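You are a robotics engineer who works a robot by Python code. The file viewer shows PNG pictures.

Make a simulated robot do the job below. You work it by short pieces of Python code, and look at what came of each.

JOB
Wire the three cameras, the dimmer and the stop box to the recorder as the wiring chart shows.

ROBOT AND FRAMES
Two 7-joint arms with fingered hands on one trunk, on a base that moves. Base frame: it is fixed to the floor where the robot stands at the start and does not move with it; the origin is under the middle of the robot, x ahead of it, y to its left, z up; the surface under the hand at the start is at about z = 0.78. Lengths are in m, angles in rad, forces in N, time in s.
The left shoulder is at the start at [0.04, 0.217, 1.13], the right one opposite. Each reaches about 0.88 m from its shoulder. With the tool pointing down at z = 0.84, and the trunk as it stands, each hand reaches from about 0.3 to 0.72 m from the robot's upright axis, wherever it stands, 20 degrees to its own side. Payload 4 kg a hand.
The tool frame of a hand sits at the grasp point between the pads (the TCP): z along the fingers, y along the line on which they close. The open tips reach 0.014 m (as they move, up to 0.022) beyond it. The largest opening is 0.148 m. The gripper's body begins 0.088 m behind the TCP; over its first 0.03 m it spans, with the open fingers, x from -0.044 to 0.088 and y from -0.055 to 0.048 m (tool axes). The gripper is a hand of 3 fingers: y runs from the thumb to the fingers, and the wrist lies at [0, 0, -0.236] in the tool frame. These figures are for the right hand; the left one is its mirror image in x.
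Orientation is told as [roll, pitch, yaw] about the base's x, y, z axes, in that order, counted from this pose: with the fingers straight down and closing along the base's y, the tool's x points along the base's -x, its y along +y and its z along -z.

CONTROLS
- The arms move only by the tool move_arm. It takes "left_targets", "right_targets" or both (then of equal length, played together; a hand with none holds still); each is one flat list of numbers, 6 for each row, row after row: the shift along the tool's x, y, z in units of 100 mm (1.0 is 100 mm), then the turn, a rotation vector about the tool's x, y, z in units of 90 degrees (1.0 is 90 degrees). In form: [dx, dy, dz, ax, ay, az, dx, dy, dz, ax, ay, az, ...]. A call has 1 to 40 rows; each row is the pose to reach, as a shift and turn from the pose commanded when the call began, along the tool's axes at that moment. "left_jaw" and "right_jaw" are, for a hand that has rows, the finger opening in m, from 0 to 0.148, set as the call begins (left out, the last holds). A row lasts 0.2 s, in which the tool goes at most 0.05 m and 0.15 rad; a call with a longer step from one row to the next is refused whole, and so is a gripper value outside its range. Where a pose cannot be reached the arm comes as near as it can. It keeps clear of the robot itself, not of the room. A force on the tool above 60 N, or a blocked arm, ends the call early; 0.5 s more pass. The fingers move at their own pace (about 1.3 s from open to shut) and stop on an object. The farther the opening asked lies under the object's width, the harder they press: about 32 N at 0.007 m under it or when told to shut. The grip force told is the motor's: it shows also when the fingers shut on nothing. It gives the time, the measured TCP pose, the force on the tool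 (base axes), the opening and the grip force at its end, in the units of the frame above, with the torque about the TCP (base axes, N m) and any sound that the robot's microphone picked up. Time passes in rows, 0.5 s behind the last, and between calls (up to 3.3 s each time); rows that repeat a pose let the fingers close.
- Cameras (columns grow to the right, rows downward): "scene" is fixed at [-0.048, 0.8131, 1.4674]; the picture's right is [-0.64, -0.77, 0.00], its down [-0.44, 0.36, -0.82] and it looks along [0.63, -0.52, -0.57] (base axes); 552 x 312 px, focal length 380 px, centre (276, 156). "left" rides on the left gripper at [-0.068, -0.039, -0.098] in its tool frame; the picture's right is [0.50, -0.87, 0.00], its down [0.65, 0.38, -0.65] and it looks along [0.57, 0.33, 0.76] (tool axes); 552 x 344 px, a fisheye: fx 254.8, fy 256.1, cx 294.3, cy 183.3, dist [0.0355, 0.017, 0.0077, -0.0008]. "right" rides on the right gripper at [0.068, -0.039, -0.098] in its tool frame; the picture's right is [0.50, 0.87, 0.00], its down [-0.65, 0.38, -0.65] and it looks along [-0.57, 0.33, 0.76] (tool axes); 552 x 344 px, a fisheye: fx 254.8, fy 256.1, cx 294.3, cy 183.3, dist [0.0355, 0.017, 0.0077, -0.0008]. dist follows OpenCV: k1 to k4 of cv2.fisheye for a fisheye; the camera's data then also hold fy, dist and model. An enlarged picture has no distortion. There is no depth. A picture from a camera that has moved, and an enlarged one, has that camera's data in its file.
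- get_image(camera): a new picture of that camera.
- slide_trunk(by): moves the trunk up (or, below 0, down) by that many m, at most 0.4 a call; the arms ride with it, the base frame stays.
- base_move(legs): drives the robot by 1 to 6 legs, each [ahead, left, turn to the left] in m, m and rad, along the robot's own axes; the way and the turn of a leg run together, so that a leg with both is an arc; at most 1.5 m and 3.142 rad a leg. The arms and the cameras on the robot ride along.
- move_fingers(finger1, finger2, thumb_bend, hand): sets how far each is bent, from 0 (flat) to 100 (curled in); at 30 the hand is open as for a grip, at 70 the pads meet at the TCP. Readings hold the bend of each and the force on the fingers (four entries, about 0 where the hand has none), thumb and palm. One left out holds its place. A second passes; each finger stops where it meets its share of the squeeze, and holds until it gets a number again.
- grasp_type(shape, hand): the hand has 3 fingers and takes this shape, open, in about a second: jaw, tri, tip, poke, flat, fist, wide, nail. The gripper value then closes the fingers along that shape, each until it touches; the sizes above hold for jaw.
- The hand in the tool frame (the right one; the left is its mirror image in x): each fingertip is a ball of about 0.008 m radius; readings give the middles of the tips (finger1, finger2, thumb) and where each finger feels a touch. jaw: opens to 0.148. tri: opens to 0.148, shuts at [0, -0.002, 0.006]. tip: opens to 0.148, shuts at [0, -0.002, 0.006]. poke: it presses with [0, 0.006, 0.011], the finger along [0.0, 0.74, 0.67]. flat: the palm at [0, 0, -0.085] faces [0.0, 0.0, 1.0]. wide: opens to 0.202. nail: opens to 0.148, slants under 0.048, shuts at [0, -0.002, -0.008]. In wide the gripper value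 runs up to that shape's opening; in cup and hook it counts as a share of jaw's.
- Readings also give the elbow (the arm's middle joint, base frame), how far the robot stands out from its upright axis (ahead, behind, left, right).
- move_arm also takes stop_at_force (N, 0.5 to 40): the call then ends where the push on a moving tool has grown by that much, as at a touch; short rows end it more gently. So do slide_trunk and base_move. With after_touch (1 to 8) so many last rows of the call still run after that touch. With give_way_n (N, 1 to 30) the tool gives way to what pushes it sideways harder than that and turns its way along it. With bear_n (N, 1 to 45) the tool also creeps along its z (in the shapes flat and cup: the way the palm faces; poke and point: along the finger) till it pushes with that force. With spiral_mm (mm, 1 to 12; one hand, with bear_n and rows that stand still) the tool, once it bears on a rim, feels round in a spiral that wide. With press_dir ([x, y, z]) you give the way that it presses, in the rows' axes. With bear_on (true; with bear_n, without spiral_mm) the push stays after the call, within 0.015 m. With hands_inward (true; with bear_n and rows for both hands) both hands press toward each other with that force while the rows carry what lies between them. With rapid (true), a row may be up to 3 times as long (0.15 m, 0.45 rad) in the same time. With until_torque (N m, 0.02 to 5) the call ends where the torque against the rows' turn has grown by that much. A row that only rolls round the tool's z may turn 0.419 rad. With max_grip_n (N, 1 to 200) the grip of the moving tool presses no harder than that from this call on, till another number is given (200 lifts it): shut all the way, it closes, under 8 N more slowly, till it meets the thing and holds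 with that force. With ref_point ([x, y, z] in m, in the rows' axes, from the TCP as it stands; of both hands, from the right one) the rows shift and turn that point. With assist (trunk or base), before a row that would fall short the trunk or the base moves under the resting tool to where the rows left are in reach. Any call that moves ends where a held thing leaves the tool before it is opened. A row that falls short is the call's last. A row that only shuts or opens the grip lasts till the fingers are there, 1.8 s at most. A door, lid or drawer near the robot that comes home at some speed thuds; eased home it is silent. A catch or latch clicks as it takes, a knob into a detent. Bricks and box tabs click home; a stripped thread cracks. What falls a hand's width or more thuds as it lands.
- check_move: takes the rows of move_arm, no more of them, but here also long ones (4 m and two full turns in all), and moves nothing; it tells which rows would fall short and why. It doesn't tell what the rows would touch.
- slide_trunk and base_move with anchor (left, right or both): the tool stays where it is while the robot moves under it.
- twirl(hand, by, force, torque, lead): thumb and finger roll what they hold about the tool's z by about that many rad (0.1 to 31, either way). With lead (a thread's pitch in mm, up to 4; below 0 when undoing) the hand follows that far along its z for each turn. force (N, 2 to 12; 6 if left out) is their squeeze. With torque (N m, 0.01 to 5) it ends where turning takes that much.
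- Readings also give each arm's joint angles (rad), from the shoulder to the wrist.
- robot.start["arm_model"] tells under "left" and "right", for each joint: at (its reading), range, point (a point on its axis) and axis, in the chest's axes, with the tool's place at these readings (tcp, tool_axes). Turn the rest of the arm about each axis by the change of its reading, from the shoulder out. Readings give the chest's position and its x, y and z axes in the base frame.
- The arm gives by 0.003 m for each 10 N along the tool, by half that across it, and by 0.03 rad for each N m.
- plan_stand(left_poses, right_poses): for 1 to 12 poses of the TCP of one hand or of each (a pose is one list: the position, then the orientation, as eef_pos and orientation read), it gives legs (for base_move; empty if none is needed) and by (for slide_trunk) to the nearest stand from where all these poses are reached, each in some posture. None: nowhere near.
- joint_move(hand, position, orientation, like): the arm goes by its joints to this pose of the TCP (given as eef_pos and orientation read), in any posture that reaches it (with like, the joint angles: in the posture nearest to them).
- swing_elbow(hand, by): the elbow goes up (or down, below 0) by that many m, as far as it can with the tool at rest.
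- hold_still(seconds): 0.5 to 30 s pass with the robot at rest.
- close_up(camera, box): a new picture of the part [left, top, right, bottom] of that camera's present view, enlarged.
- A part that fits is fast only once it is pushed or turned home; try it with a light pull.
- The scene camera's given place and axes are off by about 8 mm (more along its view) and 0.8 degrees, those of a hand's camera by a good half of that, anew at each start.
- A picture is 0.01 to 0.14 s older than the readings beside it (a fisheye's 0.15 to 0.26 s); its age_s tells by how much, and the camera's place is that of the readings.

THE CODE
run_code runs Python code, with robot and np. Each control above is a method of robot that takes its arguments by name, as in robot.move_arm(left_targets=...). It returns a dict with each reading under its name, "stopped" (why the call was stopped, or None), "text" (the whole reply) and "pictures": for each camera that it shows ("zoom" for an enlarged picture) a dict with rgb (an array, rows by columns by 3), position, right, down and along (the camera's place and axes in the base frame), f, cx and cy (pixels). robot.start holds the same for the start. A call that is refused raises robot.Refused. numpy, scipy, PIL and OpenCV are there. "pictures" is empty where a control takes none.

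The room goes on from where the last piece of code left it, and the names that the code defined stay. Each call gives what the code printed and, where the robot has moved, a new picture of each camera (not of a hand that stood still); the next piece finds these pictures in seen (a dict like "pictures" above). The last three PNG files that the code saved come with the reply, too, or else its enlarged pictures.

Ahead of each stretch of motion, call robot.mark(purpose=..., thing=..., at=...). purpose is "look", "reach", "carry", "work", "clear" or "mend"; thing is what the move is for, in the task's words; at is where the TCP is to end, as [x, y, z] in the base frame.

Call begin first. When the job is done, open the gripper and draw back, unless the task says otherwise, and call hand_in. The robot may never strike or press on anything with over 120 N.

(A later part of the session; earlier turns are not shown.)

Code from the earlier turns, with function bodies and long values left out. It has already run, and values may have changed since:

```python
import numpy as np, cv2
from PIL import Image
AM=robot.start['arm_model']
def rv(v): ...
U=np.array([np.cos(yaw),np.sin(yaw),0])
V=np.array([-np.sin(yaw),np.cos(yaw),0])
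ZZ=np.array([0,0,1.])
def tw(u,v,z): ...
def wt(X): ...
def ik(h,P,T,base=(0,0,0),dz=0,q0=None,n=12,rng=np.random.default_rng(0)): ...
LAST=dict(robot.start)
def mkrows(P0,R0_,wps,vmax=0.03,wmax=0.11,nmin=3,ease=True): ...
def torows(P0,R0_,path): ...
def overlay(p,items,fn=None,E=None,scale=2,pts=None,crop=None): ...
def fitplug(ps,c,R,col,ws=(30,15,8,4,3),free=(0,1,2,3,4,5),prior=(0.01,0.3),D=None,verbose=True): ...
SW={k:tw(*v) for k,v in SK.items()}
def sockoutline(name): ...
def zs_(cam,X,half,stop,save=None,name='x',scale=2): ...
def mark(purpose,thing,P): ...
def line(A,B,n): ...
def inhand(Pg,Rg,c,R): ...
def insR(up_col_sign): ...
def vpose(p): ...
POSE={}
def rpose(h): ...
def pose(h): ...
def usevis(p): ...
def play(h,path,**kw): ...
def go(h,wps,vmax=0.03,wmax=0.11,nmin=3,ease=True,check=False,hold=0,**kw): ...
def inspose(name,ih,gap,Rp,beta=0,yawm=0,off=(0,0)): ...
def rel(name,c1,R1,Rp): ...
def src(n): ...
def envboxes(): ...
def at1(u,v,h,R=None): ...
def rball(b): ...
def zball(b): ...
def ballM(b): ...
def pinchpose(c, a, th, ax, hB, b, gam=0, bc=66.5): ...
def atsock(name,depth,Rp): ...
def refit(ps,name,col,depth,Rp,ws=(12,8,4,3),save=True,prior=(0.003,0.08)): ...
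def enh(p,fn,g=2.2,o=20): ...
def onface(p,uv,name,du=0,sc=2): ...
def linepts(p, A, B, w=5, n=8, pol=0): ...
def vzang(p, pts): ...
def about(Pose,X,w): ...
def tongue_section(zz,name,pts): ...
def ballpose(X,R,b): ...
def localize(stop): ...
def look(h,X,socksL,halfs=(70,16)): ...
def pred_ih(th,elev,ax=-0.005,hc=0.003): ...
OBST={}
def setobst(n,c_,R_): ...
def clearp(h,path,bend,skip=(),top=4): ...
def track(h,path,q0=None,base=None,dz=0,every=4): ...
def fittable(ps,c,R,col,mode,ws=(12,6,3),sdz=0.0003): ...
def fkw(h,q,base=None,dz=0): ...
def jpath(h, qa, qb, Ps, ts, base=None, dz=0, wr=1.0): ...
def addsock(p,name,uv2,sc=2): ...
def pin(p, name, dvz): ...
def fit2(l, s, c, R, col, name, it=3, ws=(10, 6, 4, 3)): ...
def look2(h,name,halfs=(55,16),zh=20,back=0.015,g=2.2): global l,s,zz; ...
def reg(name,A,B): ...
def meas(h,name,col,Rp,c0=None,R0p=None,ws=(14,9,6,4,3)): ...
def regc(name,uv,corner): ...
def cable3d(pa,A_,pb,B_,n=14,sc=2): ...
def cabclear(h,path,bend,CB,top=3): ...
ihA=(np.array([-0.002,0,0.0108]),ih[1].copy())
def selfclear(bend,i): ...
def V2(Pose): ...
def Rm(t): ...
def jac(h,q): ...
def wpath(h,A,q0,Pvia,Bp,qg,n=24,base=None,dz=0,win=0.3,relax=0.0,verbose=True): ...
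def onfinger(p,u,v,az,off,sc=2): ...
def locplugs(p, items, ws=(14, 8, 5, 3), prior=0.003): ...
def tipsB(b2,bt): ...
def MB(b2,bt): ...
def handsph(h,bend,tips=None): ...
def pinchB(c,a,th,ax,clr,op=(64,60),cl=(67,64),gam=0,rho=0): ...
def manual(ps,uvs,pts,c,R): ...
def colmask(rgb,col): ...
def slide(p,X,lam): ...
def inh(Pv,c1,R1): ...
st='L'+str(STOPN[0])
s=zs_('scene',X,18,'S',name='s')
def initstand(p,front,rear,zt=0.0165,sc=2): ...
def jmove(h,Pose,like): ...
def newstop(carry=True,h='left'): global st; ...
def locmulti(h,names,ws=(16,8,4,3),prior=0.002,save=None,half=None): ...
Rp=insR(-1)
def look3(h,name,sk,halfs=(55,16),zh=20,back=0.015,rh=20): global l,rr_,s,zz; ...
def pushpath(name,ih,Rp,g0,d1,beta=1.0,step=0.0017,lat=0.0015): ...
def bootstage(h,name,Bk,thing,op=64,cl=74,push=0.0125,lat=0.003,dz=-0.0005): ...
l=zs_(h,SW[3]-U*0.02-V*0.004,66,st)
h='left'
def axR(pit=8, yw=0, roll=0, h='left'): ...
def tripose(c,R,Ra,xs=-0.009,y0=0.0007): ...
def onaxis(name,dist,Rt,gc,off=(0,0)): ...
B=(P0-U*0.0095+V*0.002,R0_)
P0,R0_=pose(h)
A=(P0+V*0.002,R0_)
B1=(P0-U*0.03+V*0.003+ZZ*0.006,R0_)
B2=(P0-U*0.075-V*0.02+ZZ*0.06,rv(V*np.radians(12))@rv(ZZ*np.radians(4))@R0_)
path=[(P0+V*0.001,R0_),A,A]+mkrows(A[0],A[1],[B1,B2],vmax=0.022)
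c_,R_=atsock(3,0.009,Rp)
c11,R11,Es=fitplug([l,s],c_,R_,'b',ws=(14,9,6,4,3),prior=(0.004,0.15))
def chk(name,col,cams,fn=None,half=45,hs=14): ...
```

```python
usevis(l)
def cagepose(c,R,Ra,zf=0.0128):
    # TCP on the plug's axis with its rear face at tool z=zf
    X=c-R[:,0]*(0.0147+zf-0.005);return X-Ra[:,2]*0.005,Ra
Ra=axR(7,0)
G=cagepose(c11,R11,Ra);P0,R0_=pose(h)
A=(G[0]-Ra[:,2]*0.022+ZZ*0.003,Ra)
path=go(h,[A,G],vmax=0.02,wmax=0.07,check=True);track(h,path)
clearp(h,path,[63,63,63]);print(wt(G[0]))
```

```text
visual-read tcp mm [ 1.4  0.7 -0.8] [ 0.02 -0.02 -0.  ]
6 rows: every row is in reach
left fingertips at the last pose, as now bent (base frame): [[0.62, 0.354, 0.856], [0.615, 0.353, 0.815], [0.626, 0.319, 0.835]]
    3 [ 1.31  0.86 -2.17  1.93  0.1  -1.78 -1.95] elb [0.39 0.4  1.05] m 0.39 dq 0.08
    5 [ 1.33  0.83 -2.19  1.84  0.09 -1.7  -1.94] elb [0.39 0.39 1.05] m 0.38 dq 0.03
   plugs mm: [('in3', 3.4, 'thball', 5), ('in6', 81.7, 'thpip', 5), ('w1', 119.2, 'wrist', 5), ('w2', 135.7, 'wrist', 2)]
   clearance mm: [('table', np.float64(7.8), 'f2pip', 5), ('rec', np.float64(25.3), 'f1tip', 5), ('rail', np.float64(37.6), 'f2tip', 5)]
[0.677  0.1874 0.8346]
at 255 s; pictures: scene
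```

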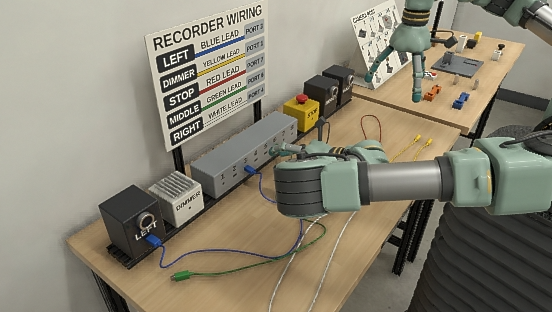

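```python
mark('reach','boot of blue plug in port 3',G[0])
r=play(h,path,left_jaw=0.026)
look3(h,3,[4,5],halfs=(70,20),back=0.025)
c12,R12=meas(h,3,'b',Rp,c11,R11,ws=(9,6,4,3))
Pv=vpose(l);print('rear face in tool',(Pv[1].T@(c12-R12[:,0]*0.0147-Pv[0])*1000).round(1),'boot end',(Pv[1].T@(c12-R12[:,0]*0.0246-Pv[0])*1000).round(1))
```

```text
t 257.5 stopped None | uvz [0.6762 0.1883 0.8355] F(uvz) [0.  0.  0.1] T [0.04 0.02 0.  ] w 0.0267 gf 0.1
   q [1.34, 0.845, -2.185, 1.869, 0.089, -1.707, -1.958] elb [0.392 0.392 1.054] bend [63.0, 63.0, 63.0] ff [0.1, 0.1, 0.0, 0.0, 0.0, 0.1] tips [[-0.0179, 0.0107, 0.0068], [0.0183, 0.0108, 0.0062], [0.0003, -0.021, 0.0063]]
   > left joints allow a turn about the tool's z of: [1.396, -6.283]
   err mm(uvz) [0.6 1.7 0.1] deg [0.08 0.18 0.26] rows 6
  s 4 [ -7.3 -31.8]  s 5 [ -9.3 -33.6]
  loc L85 [ 0.3  1.9 -0.2] [-0.08  0.05  0.06] res 0.1
   slide 1.83 mm, scene med 0.47 px
   slide 0.13 mm, scene med 0.49 px
  fit n [143, 47] med px 0.37 sd(mm,deg) [0.08 0.03 0.05 0.42 0.13 0.1 ]
tip - socket (u,v,z) mm [ 8.69 -0.39  0.12]  roll/pitch/yaw deg [-1.1 -0.7 -5.6]
  vis [0.6774 0.1895 0.8327] read [0.6762 0.1883 0.8355]
  in hand mm [-4.9 -4.3 27.2] axis [-0.139 -0.096  0.986] thick [ 0.99  -0.024  0.138]
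  touch in plug [array([-22.4,  -2.4,  -3.8]), array([-25.7,  -1.9,   7.5]), array([-27.3,  -2.9,   0.6])]
rear face in tool [-2.9 -2.9 12.7] boot end [-1.5 -1.9  2.9]
at 257 s; pictures: scene, left, a.png, b.png
```

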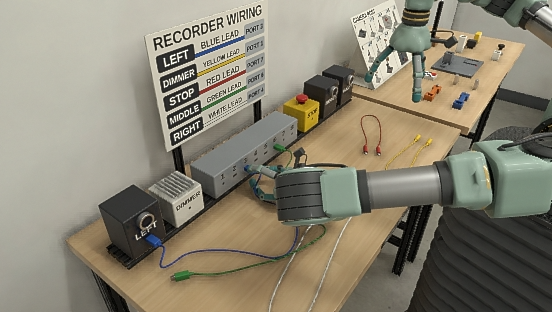

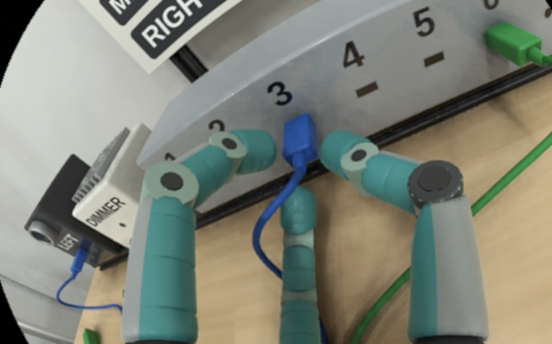

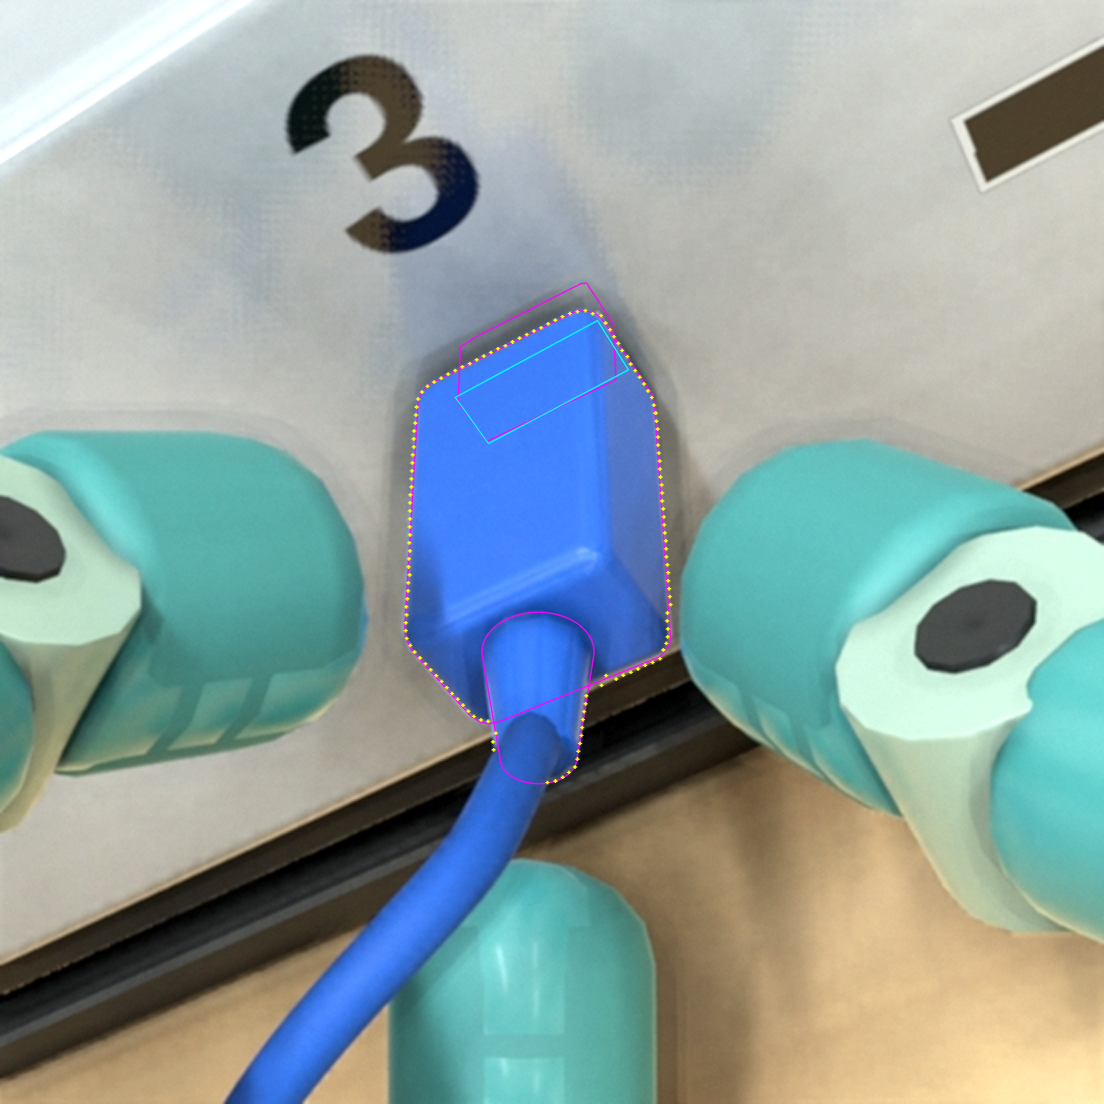

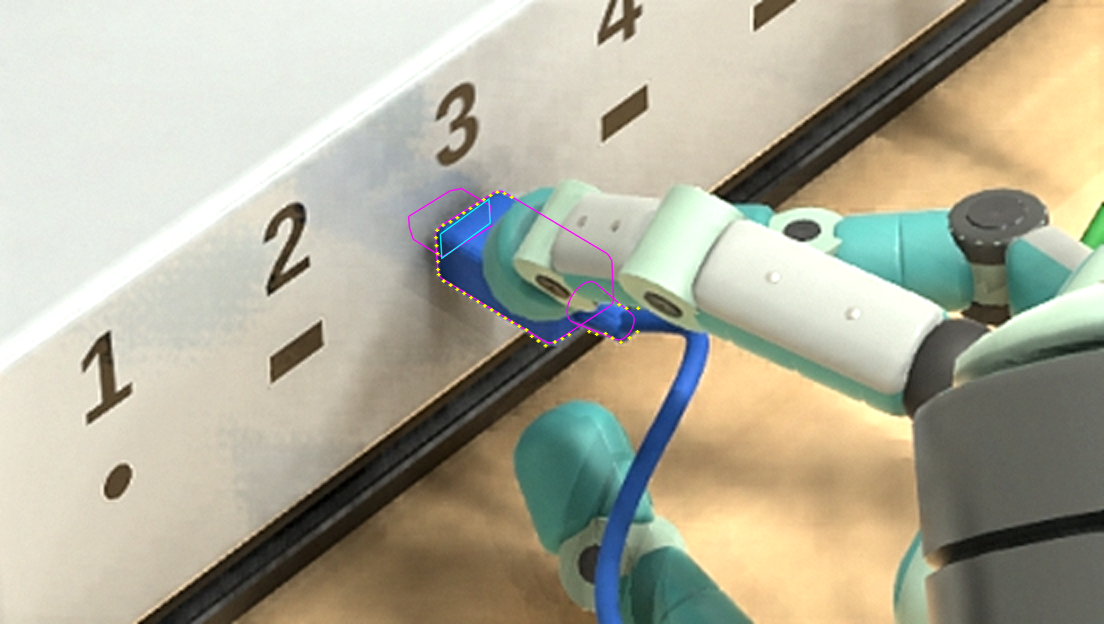

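```python
usevis(l)
P0,R0_=pose(h);A=(P0+R0_@np.array([-0.0013,-0.002,0]),R0_)
mark('work','press blue plug flush in port 3',A[0]+U*0.002)
r=play(h,[A,A,A],left_jaw=0.0,max_grip_n=14);print(LAST[h+'_touch'])
look3(h,3,[4,5],halfs=(70,20),back=0.025)
Image.fromarray(cv2.resize(enh(l,None,1.8,5)['rgb'],None,fx=1.5,fy=1.5)).save('a.png');Image.fromarray(cv2.resize(enh(s,None,1.8,5)['rgb'],None,fx=1.5,fy=1.5)).save('b.png')
print(wt(vpose(l)[0]))
```

```text
visual-read tcp mm [ 1.2  1.1 -2.8] [-0.02  0.12  0.01]
t 258.6 stopped None | uvz [0.6767 0.1873 0.8365] F(uvz) [-1.1  0.1  0. ] T [ 0.02 -0.01 -0.01] w 0.0082 gf 5.1
   q [1.34, 0.841, -2.182, 1.869, 0.094, -1.709, -1.962] elb [0.391 0.39  1.05 ] bend [68.0, 68.0, 67.0] ff [1.1, 1.1, 0.0, 0.0, 0.5, 0.0] tips [[-0.0097, 0.0049, 0.0061], [0.0101, 0.0055, 0.0068], [-0.0002, -0.015, 0.0057]]
   > left joints allow a turn about the tool's z of: [1.396, -6.283]
   err mm(uvz) [ 0.3  1.  -0.3] deg [-0.11  0.   -0.01] rows 3
[[-0.0055, 0.0049, 0.0122], [0.0039, 0.0028, 0.0062], [-0.0012, -0.009, 0.0103]]
  s 4 [-4.5 16.5]  s 5 [-14.8  20.5]
  loc L86 [-0.2 -0.3 -1.3] [0.11 0.01 0.07] res 0.4
[0.6773 0.1872 0.8353]
at 259 s; pictures: scene, left, a.png, b.png
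```

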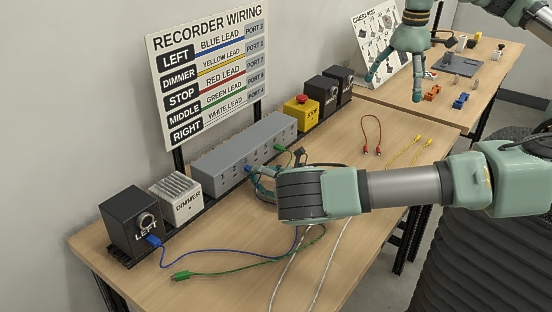

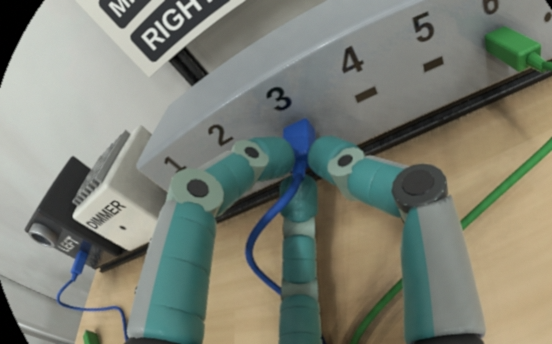

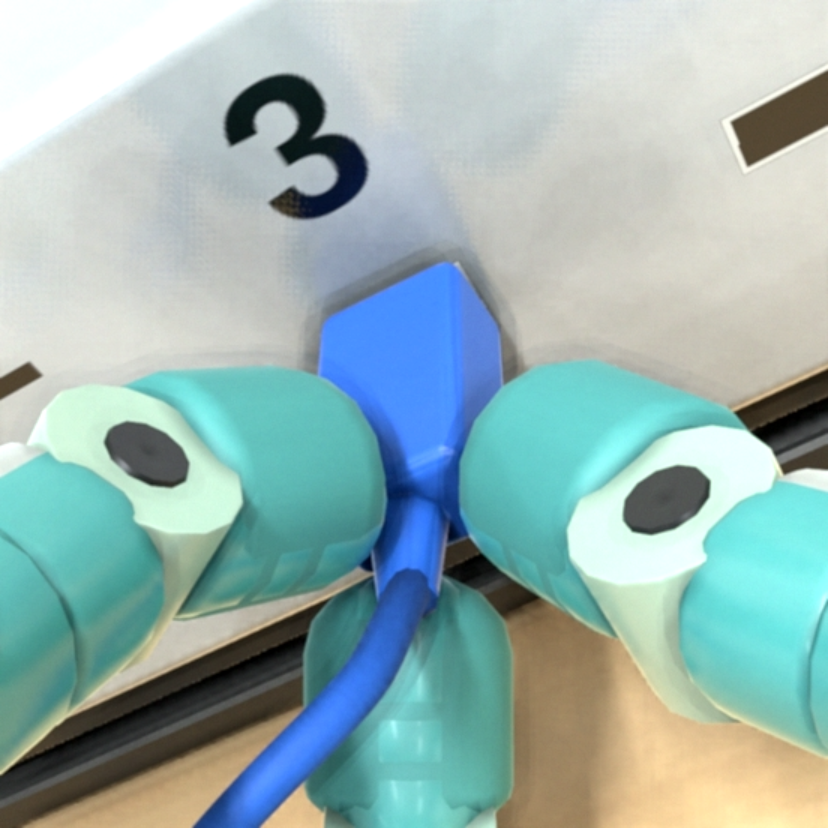

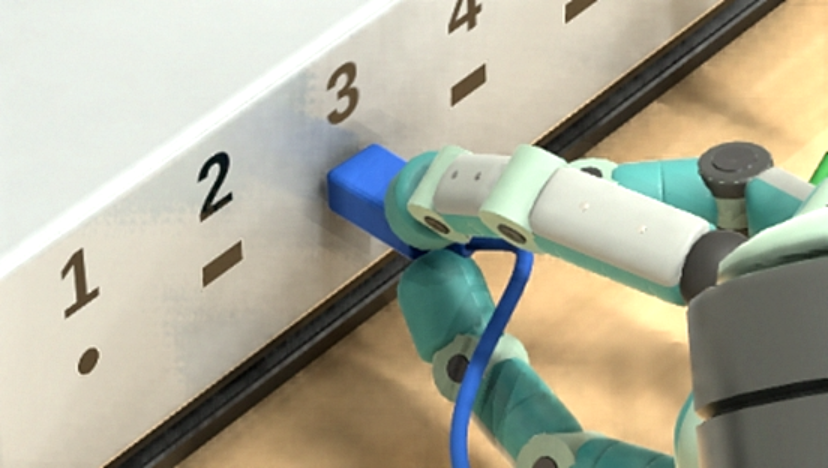

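```python
usevis(l)
P0,R0_=pose(h);print(wt(SW[3]))
A=(P0-U*0.0015,R0_)
gc=np.array([0,0,0.005])
d0=(SW[3]-(P0+R0_@gc))@U
B=onaxis(3,d0-0.001,R0_,gc);C=onaxis(3,d0-0.0075,R0_,gc)
print(wt(B[0]),wt(C[0]))
r=play(h,[A,A,A]+line(A,B,2)+line(B,C,3));print(LAST[h+'_touch'])
look3(h,3,[4,5],halfs=(70,20),back=0.025)
c_,R_=atsock(3,0.0094,Rp)
overlay(enh(l,None,1.8,5),[(c_,R_,'b')],'a',pts=[sockoutline(3)]);overlay(enh(s,None,1.8,5),[(c_,R_,'b')],'b',pts=[sockoutline(3)])
print(wt(vpose(l)[0]))
```

```text
visual-read tcp mm [ 0.6 -0.1 -1.2] [ 0.02 -0.04 -0.06]
[0.7203 0.1832 0.8342]
[0.6783 0.1832 0.8349] [0.6848 0.1832 0.8349]
t 260.5 stopped None | uvz [0.6765 0.1858 0.8374] F(uvz) [-15.2   2.8   2.1] T [ 0.05 -0.05  0.18] w 0.0065 gf 14.4
   q [1.337, 0.829, -2.175, 1.857, 0.108, -1.709, -1.967] elb [0.396 0.388 1.052] bend [69.0, 68.0, 68.0] ff [20.6, 13.7, 0.0, 0.1, 11.1, 0.0] tips [[-0.0079, 0.0051, 0.0059], [0.0099, 0.0053, 0.0068], [0.0003, -0.0086, 0.0031]]
   > left joints allow a turn about the tool's z of: [1.396, -6.283]
   err mm(uvz) [-7.8  2.5  1.3] deg [-0.35  0.11  0.06] rows 8
[[-0.0052, 0.0067, 0.0135], [0.0064, 0.0058, 0.0141], [0.0022, -0.0068, 0.0085]]
  s 4 [ 18.  -30.2]  s 5 [ 17.7 -33.1]
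  loc L87 [-1.1  1.9 -0.3] [-0.07 -0.05  0.03] res 0.4
[0.6769 0.1857 0.8352]
at 261 s; pictures: scene, a.png, b.png
```

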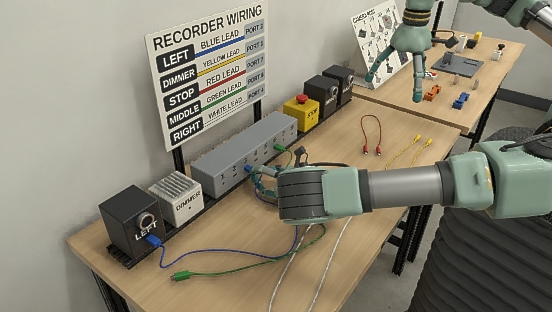

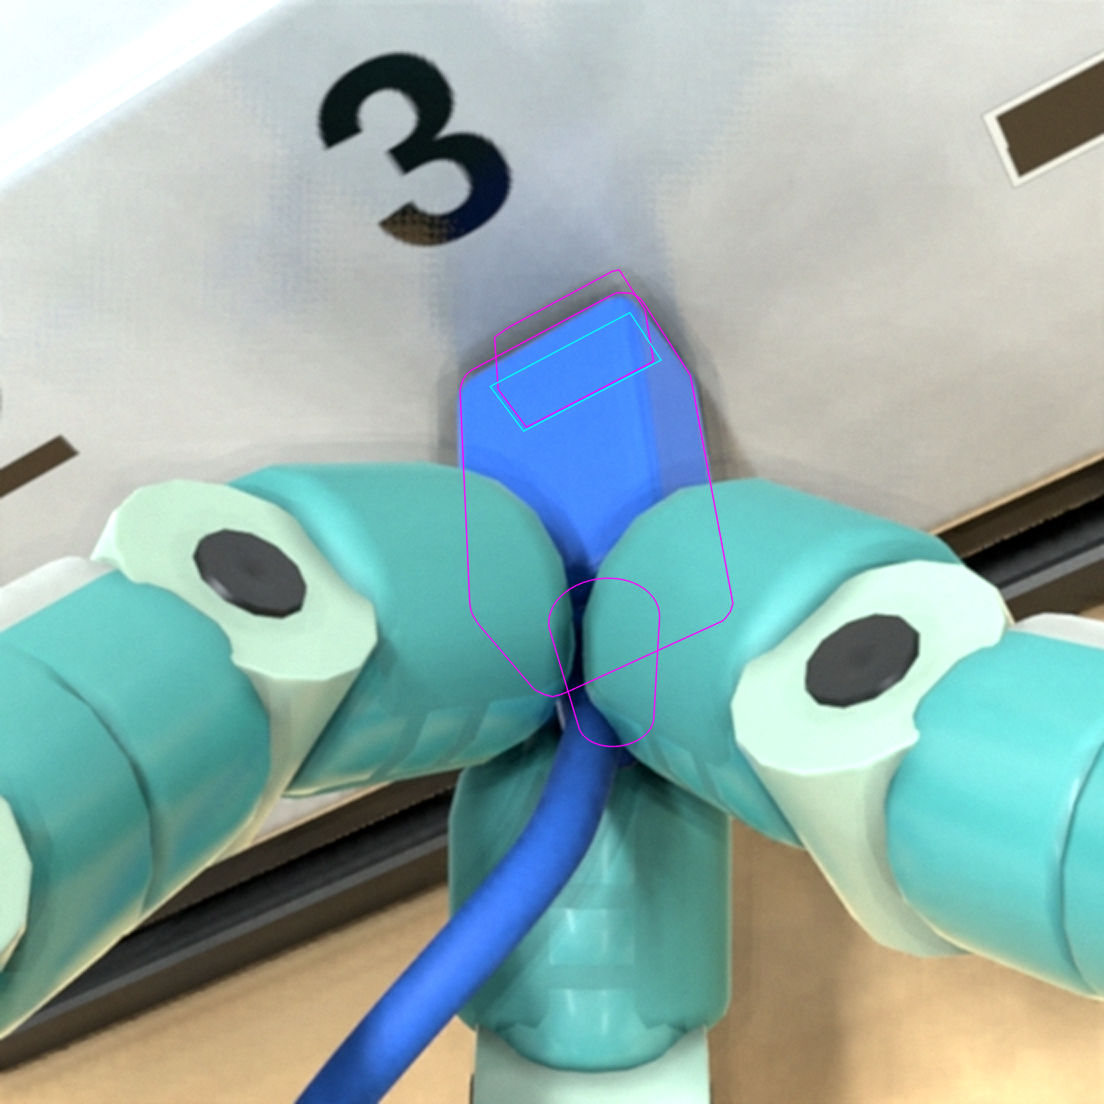

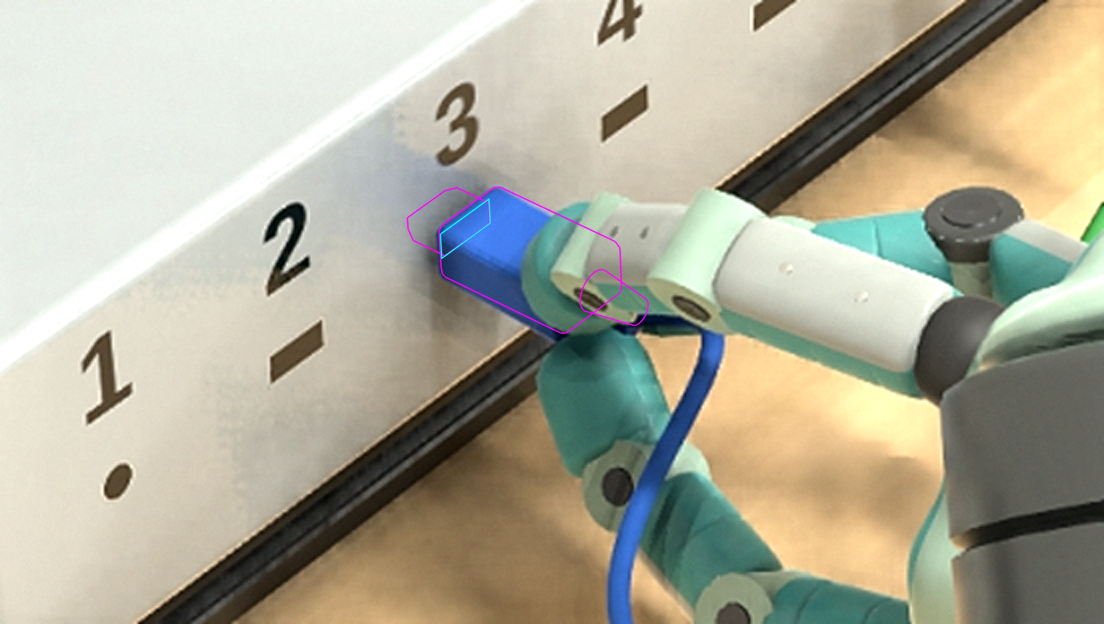

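```python
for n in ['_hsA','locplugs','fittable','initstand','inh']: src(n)
print({k:(wt(v[0]).round(4),np.degrees(np.arctan2(wt(v[1][:,0])[1],wt(v[1][:,0])[0])).round(1)) for k,v in OBST.items()})
print(ihA[0]*1000,ihA[1].round(3))
cw,Rw_=OBST['w1'];print(wt(Rw_[:,0]),wt(Rw_[:,1]),wt(Rw_[:,2]))
```

```text
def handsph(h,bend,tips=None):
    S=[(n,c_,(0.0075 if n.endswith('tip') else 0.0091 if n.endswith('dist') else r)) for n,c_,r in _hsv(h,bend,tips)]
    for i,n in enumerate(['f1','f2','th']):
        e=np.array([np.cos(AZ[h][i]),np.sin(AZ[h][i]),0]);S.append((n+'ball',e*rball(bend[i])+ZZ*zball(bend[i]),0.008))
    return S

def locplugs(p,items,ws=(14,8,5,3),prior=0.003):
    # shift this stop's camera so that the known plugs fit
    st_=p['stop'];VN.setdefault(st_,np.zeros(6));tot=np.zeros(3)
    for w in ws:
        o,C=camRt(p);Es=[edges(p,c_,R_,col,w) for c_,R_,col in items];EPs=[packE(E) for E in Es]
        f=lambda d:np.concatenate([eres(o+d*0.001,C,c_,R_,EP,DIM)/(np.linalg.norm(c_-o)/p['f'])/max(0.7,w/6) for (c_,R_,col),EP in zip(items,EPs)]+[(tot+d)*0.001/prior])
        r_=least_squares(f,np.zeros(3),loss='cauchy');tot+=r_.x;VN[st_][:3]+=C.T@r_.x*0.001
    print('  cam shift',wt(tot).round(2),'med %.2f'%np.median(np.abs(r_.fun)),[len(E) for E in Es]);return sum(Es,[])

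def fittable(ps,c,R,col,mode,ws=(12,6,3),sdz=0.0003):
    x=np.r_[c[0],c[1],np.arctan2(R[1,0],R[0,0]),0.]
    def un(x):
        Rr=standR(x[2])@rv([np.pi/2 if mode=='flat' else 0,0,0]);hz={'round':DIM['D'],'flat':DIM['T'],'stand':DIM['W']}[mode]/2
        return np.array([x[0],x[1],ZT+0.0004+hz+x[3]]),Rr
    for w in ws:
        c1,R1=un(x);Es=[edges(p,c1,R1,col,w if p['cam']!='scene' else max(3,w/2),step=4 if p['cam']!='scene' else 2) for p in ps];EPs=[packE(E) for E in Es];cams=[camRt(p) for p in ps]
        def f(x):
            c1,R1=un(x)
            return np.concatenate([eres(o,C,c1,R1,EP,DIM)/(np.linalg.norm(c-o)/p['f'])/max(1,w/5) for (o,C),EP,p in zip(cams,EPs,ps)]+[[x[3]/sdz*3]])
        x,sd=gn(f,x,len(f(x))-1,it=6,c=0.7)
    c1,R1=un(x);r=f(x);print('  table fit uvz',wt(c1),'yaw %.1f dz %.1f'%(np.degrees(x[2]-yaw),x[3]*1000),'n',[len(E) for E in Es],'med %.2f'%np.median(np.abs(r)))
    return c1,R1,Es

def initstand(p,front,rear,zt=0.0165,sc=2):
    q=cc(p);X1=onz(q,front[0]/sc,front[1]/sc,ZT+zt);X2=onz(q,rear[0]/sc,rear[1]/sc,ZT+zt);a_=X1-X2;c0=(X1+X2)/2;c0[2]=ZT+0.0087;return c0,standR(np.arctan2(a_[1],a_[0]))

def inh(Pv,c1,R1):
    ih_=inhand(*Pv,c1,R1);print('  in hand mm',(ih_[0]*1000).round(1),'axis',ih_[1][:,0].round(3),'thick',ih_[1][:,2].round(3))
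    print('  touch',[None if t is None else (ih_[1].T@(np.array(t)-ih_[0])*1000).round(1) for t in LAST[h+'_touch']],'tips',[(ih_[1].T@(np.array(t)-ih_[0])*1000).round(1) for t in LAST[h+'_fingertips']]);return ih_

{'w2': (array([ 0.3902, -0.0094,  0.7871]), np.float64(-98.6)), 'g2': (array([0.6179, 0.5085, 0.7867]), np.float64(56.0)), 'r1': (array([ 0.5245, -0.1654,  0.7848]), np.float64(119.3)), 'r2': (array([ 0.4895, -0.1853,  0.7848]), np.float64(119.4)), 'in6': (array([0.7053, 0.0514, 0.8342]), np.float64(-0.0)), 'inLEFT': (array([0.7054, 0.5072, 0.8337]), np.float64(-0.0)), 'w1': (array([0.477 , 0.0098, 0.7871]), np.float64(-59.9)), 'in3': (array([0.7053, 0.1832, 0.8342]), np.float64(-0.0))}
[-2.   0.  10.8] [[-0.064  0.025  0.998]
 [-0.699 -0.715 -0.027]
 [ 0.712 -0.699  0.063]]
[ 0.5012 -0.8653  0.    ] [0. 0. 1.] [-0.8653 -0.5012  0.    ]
at 261 s; pictures: none, as the robot has not moved
```

```python
cw,Rw_=OBST['w1'];a=Rw_[:,0]
for th,gam,ax in((50,10,-0.005),(52,10,-0.006),(52,0,-0.006)):
    Gp=pinchpose(cw,a,th,ax,0.0112,63,gam=gam,bc=67)
    ihx=inhand(*Gp,cw,Rw_);print('th',th,'gam',gam,'ih',(ihx[0]*1000).round(1),ihx[1][:,0].round(2),ihx[1][:,2].round(2))
    clearp(h,[Gp],[63,63,63])
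    for nm,ih_ in(('ideal',ihx),('ihA',ihA)):
      for tb in(63,66):
        sg=1 if (insR(1)@ih_[1].T)[2,0]<0 else -1
        I=inspose(4,ih_,-0.005,insR(sg),2)
        print('  ',nm,'tb',tb,'sg',sg,wt(I[1][:,2]).round(2),end=' ');clearp(h,[I],[67,67,tb],skip=('w1',),top=2)
```

```text
th 50 gam 10 ih [-0.9  7.8 13.2] [-0.17 -0.63  0.75] [ 0.98 -0.11  0.13]
   plugs mm: [('w1', 3.8, 'f2ball', 0), ('w2', 27.4, 'f2pip', 0), ('r1', 135.5, 'thtip', 0), ('in6', 148.7, 'cam', 0)]
   clearance mm: [('table', np.float64(1.4), 'f1tip', 0), ('rec', np.float64(173.7), 'cam', 0), ('rail', np.float64(201.8), 'cam', 0)]
   ideal tb 63 sg -1 [ 0.75  0.64 -0.16]    plugs mm: [('in6', -8.0, 'thpip', 0), ('in3', 31.3, 'f2tip', 0)]
   clearance mm: [('rec', np.float64(-4.2), 'thtip', 0), ('table', np.float64(16.3), 'f2pip', 0), ('rail', np.float64(22.7), 'thtip', 0)]
   ideal tb 66 sg -1 [ 0.75  0.64 -0.16]    plugs mm: [('in6', -6.1, 'thprox', 0), ('in3', 31.3, 'f2tip', 0)]
   clearance mm: [('rec', np.float64(-1.0), 'thtip', 0), ('table', np.float64(16.3), 'f2pip', 0), ('rail', np.float64(24.1), 'thdist', 0)]
   ihA tb 63 sg -1 [ 0.71  0.7  -0.09]    plugs mm: [('in6', -9.6, 'thprox', 0), ('in3', 24.3, 'f1tip', 0)]
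   clearance mm: [('rec', np.float64(-2.8), 'thtip', 0), ('table', np.float64(10.0), 'f2pip', 0), ('rail', np.float64(24.1), 'thdist', 0)]
   ihA tb 66 sg -1 [ 0.71  0.7  -0.09]    plugs mm: [('in6', -8.2, 'thprox', 0), ('in3', 24.3, 'f1tip', 0)]
   clearance mm: [('rec', np.float64(0.5), 'thdist', 0), ('table', np.float64(10.0), 'f2pip', 0), ('rail', np.float64(25.3), 'thdist', 0)]
th 52 gam 10 ih [-1.   7.6 14. ] [-0.17 -0.61  0.78] [ 0.98 -0.11  0.14]
   plugs mm: [('w1', 3.8, 'f2ball', 0), ('w2', 27.4, 'f2pip', 0), ('r1', 137.4, 'thtip', 0), ('in6', 150.6, 'cam', 0)]
   clearance mm: [('table', np.float64(1.4), 'f1tip', 0), ('rec', np.float64(175.3), 'cam', 0), ('rail', np.float64(202.6), 'cam', 0)]
   ideal tb 63 sg -1 [ 0.77  0.62 -0.16]    plugs mm: [('in6', -8.1, 'thpip', 0), ('in3', 31.4, 'f2tip', 0)]
   clearance mm: [('rec', np.float64(-2.4), 'thtip', 0), ('table', np.float64(16.4), 'f2pip', 0), ('rail', np.float64(23.5), 'thtip', 0)]
   ideal tb 66 sg -1 [ 0.77  0.62 -0.16]    plugs mm: [('in6', -5.4, 'thpip', 0), ('in3', 31.4, 'f2tip', 0)]
   clearance mm: [('rec', np.float64(0.7), 'thtip', 0), ('table', np.float64(16.4), 'f2pip', 0), ('rail', np.float64(25.2), 'thdist', 0)]
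   ihA tb 63 sg -1 [ 0.71  0.7  -0.09]    plugs mm: [('in6', -9.6, 'thprox', 0), ('in3', 24.3, 'f1tip', 0)]
   clearance mm: [('rec', np.float64(-2.8), 'thtip', 0), ('table', np.float64(10.0), 'f2pip', 0), ('rail', np.float64(24.1), 'thdist', 0)]
   ihA tb 66 sg -1 [ 0.71  0.7  -0.09]    plugs mm: [('in6', -8.2, 'thprox', 0), ('in3', 24.3, 'f1tip', 0)]
   clearance mm: [('rec', np.float64(0.5), 'thdist', 0), ('table', np.float64(10.0), 'f2pip', 0), ('rail', np.float64(25.3), 'thdist', 0)]
th 52 gam 0 ih [ 0.   7.5 14.1] [ 0.   -0.62  0.79] [ 1.  0. -0.]
   plugs mm: [('w1', 4.5, 'f2ball', 0), ('w2', 18.3, 'f2pip', 0), ('r1', 138.1, 'thtip', 0), ('r2', 154.4, 'thtip', 0)]
   clearance mm: [('table', np.float64(1.4), 'f1tip', 0), ('rec', np.float64(189.7), 'cam', 0), ('rail', np.float64(215.6), 'cam', 0)]
   ideal tb 63 sg -1 [ 0.79  0.62 -0.03]    plugs mm: [('in6', -8.1, 'thpip', 0), ('in3', 31.5, 'f2tip', 0)]
   clearance mm: [('rec', np.float64(-2.9), 'thtip', 0), ('table', np.float64(8.2), 'f2pip', 0), ('rail', np.float64(26.4), 'thdist', 0)]
   ideal tb 66 sg -1 [ 0.79  0.62 -0.03]    plugs mm: [('in6', -5.4, 'thpip', 0), ('in3', 31.5, 'f2tip', 0)]
   clearance mm: [('rec', np.float64(0.3), 'thtip', 0), ('table', np.float64(8.2), 'f2pip', 0), ('rail', np.float64(27.4), 'thdist', 0)]
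   ihA tb 63 sg -1 [ 0.71  0.7  -0.09]    plugs mm: [('in6', -9.6, 'thprox', 0), ('in3', 24.3, 'f1tip', 0)]
   clearance mm: [('rec', np.float64(-2.8), 'thtip', 0), ('table', np.float64(10.0), 'f2pip', 0), ('rail', np.float64(24.1), 'thdist', 0)]
   ihA tb 66 sg -1 [ 0.71  0.7  -0.09]    plugs mm: [('in6', -8.2, 'thprox', 0), ('in3', 24.3, 'f1tip', 0)]
   clearance mm: [('rec', np.float64(0.5), 'thdist', 0), ('table', np.float64(10.0), 'f2pip', 0), ('rail', np.float64(25.3), 'thdist', 0)]
at 261 s; pictures: none, as the robot has not moved
```

```python
Gp=pinchpose(cw,a,52,-0.005,0.0112,63,gam=10,bc=67)
Hv=(Gp[0]+ZZ*0.03-a*0.005,Gp[1])
print(AM[h]['range'])
sols=ik(h,*Hv,n=40)
for q,e,m in sorted(sols,key=lambda s_:s_[0][5]): 
    if m>0.05: print(q.round(2),wt(e).round(2),round(m,2))
```

```text
[[-1.15192, 2.96706], [-0.40143, 2.56563], [-2.56563, 2.56563], [0.03491, 2.51327], [-2.86234, 2.86234], [-2.86234, 2.86234], [-3.00197, 3.00197]]
[ 0.39  0.82 -0.56  2.2   1.39 -1.19 -2.93] [0.27 0.42 0.9 ] 0.07
[ 1.54  1.   -2.13  2.2   0.48 -0.39 -2.07] [0.37 0.44 1.11] 0.31
[ 1.61  0.97 -2.24  2.2   0.3  -0.37 -1.87] [0.38 0.43 1.12] 0.31
[ 1.43  1.03 -1.99  2.2  -2.71  0.43  0.67] [0.36 0.44 1.09] 0.15
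[ 1.4   1.04 -1.95  2.2  -2.67  0.44  0.62] [0.36 0.45 1.09] 0.19
[ 1.3   1.05 -1.81  2.2  -2.57  0.49  0.46] [0.35 0.45 1.07] 0.29
[ 1.21  1.06 -1.7   2.2  -2.51  0.53  0.36] [0.35 0.45 1.06] 0.31
[ 1.    1.06 -1.43  2.2  -2.41  0.65  0.14] [0.33 0.46 1.02] 0.31
[ 0.98  1.06 -1.41  2.2  -2.41  0.66  0.13] [0.33 0.46 1.02] 0.31
[ 0.97  1.06 -1.39  2.2  -2.41  0.66  0.12] [0.33 0.46 1.02] 0.31
[ 0.8   1.03 -1.17  2.2  -2.37  0.77 -0.02] [0.32 0.46 0.99] 0.31
[ 0.73  1.02 -1.08  2.2  -2.36  0.82 -0.08] [0.31 0.45 0.98] 0.31
[ 0.66  0.99 -0.98  2.2  -2.36  0.87 -0.14] [0.3  0.45 0.97] 0.31
[ 0.6   0.97 -0.9   2.2  -2.36  0.93 -0.2 ] [0.3  0.45 0.95] 0.31
[ 0.56  0.95 -0.84  2.2  -2.36  0.97 -0.24] [0.29 0.45 0.95] 0.31
[ 0.45  0.87 -0.66  2.2  -2.38  1.1  -0.36] [0.28 0.43 0.92] 0.31
[ 0.41  0.84 -0.6   2.2  -2.4   1.16 -0.41] [0.27 0.43 0.91] 0.31
[ 0.31  0.71 -0.41  2.2  -2.46  1.36 -0.58] [0.25 0.4  0.87] 0.31
at 261 s; pictures: none, as the robot has not moved
```

```python
P0,R0_=pose(h)   # commanded (about 8 mm ahead of the true place)
Pt=vpose(l)[0]
A1=(Pt-U*0.002-V*0.001,R0_);A2=(Pt-U*0.03+ZZ*0.012-V*0.006,R0_)
qg=[1.54,1.0,-2.13,2.2,0.48,-0.39,-2.07]
q0=np.array(LAST[h+'_joint angles'])
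pp,qs=wpath(h,A2,q0,[tw(0.60,0.135,0.885),tw(0.51,0.05,0.875)],Hv,qg,n=16)
path=line((P0,R0_),A1,2)+mkrows(A1[0],A1[1],[A2]+pp,vmax=0.03,wmax=0.125)
print(len(path),robot.check_move(left_targets=torows(P0,R0_,path))['text'])
track(h,path);clearp(h,path[2:],[63,63,63])
```

```text
it 2 end err 0.03 turn 91 deg
   3 [0.606 0.141 0.884] [ 0.91 -0.22 -0.35] [ 1.5   1.   -2.15  2.24  0.21 -1.46 -1.98]
   7 [0.558 0.095 0.883] [ 0.74 -0.44 -0.5 ] [ 1.6   1.05 -2.15  2.33  0.28 -1.1  -2.  ]
   11 [0.51  0.05  0.875] [ 0.52 -0.63 -0.58] [ 1.64  1.05 -2.15  2.32  0.36 -0.74 -2.01]
   15 [0.472 0.019 0.832] [ 0.27 -0.74 -0.62] [ 1.59  0.98 -2.19  2.2   0.44 -0.38 -2.03]
18 every row is in reach
left fingertips at the last pose, as now bent (base frame): [[0.462, 0.13, 0.826], [0.447, 0.12, 0.826], [0.459, 0.12, 0.838]]
    3 [ 1.31  0.86 -2.16  1.96  0.13 -1.8  -1.96] elb [0.39 0.4  1.05] m 0.41 dq 0.07
    7 [ 1.51  1.   -2.14  2.25  0.21 -1.44 -1.99] elb [0.37 0.44 1.1 ] m 0.26 dq 0.11
    11 [ 1.61  1.06 -2.13  2.34  0.32 -0.96 -2.01] elb [0.36 0.45 1.12] m 0.18 dq 0.12
    15 [ 1.59  1.02 -2.15  2.25  0.41 -0.48 -2.01] elb [0.37 0.44 1.12] m 0.26 dq 0.10
    17 [ 1.56  0.99 -2.16  2.2   0.42 -0.38 -2.01] elb [0.37 0.44 1.11] m 0.31 dq 0.03
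   plugs mm: [('in3', 10.1, 'f2ball', 0), ('w1', 18.4, 'f2tip', 15), ('w2', 43.4, 'f2dip', 15), ('in6', 84.6, 'thpip', 0)]
   clearance mm: [('table', np.float64(11.9), 'f2pip', 0), ('rec', np.float64(37.1), 'f1tip', 0), ('rail', np.float64(50.0), 'f2tip', 0)]
at 261 s; pictures: scene
```

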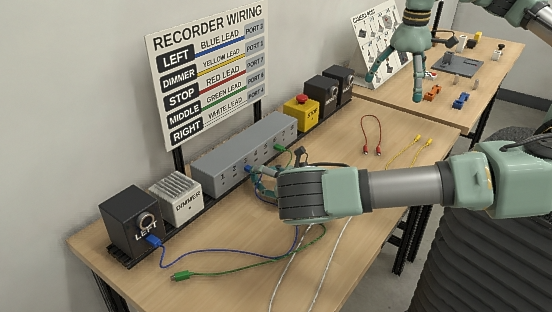

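```python
mark('clear','blue plug in port 3',A2[0])
r=play(h,line((P0,R0_),A1,2)+line(A1,A2,3),left_jaw=0.0265,max_grip_n=200)
look3(h,3,[4,5],halfs=(55,18),back=0.02)
c13,R13=chk(3,'b',['scene','left'],'a',half=55)
setobst('in3',c13,R13)
POSE[h]=(LAST['clock'],A2)
mark('reach','white plug',Gp[0])
r=go(h,pp,vmax=0.03,wmax=0.125)
newstop(False,h)
lw=zs_(h,cw,55,st,name='l');sw=zs_('scene',cw,16,'S',name='s')
overlay(enh(lw,None,1.5,5),[(cw,Rw_,'w')],'b');overlay(enh(sw,None,1.5,5),[(cw,Rw_,'w')],'c')
```

```text
t 262.1 stopped None | uvz [0.6462 0.1804 0.8485] F(uvz) [-0.5  0.5  0.4] T [ 0.    0.   -0.01] w 0.0283 gf 0.0
   q [1.323, 0.867, -2.161, 1.998, 0.141, -1.838, -1.965] elb [0.386 0.399 1.051] bend [63.0, 63.0, 63.0] ff [0.0, 0.0, 0.0, 0.0, 0.0, 0.0] tips [[-0.0187, 0.0109, 0.0057], [0.0184, 0.0111, 0.0054], [-0.0006, -0.0216, 0.0055]]
   > left joints allow a turn about the tool's z of: [1.396, -6.283]
   err mm(uvz) [ 7.6 -1.9 -1.2] deg [ 0.35  0.   -0.07] rows 5
  s 4 [  0.3 -10.8]  s 5 [  5.8 -15.5]
  loc L88 [0.3 0.2 1.2] [-0.07 -0.02  0.05] res 0.3
  fit n [96, 146] med px 0.43 sd(mm,deg) [0.05 0.02 0.03 0.32 0.15 0.09]
tip - socket (u,v,z) mm [ 9.12 -0.02  0.7 ]  roll/pitch/yaw deg [-2.1 -2.5  0.1]
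t 265.4 stopped None | uvz [0.4716 0.0168 0.8352] F(uvz) [ 0.4 -0.5  0.7] T [0.02 0.01 0.01] w 0.0286 gf 0.1
   q [1.573, 0.998, -2.159, 2.236, 0.414, -0.422, -1.984] elb [0.372 0.437 1.112] bend [63.0, 63.0, 63.0] ff [0.0, 0.1, 0.0, 0.0, 0.0, 0.0] tips [[-0.0187, 0.0109, 0.0057], [0.0184, 0.0111, 0.0054], [-0.0006, -0.0216, 0.0055]]
   > left joints allow a turn about the tool's z of: [1.745, -5.76]
   err mm(uvz) [ 0.5 -2.8  2.1] deg [ 0.27 -0.54  0.24] rows 15
at 265 s; pictures: scene, left, a.png, b.png, c.png
```

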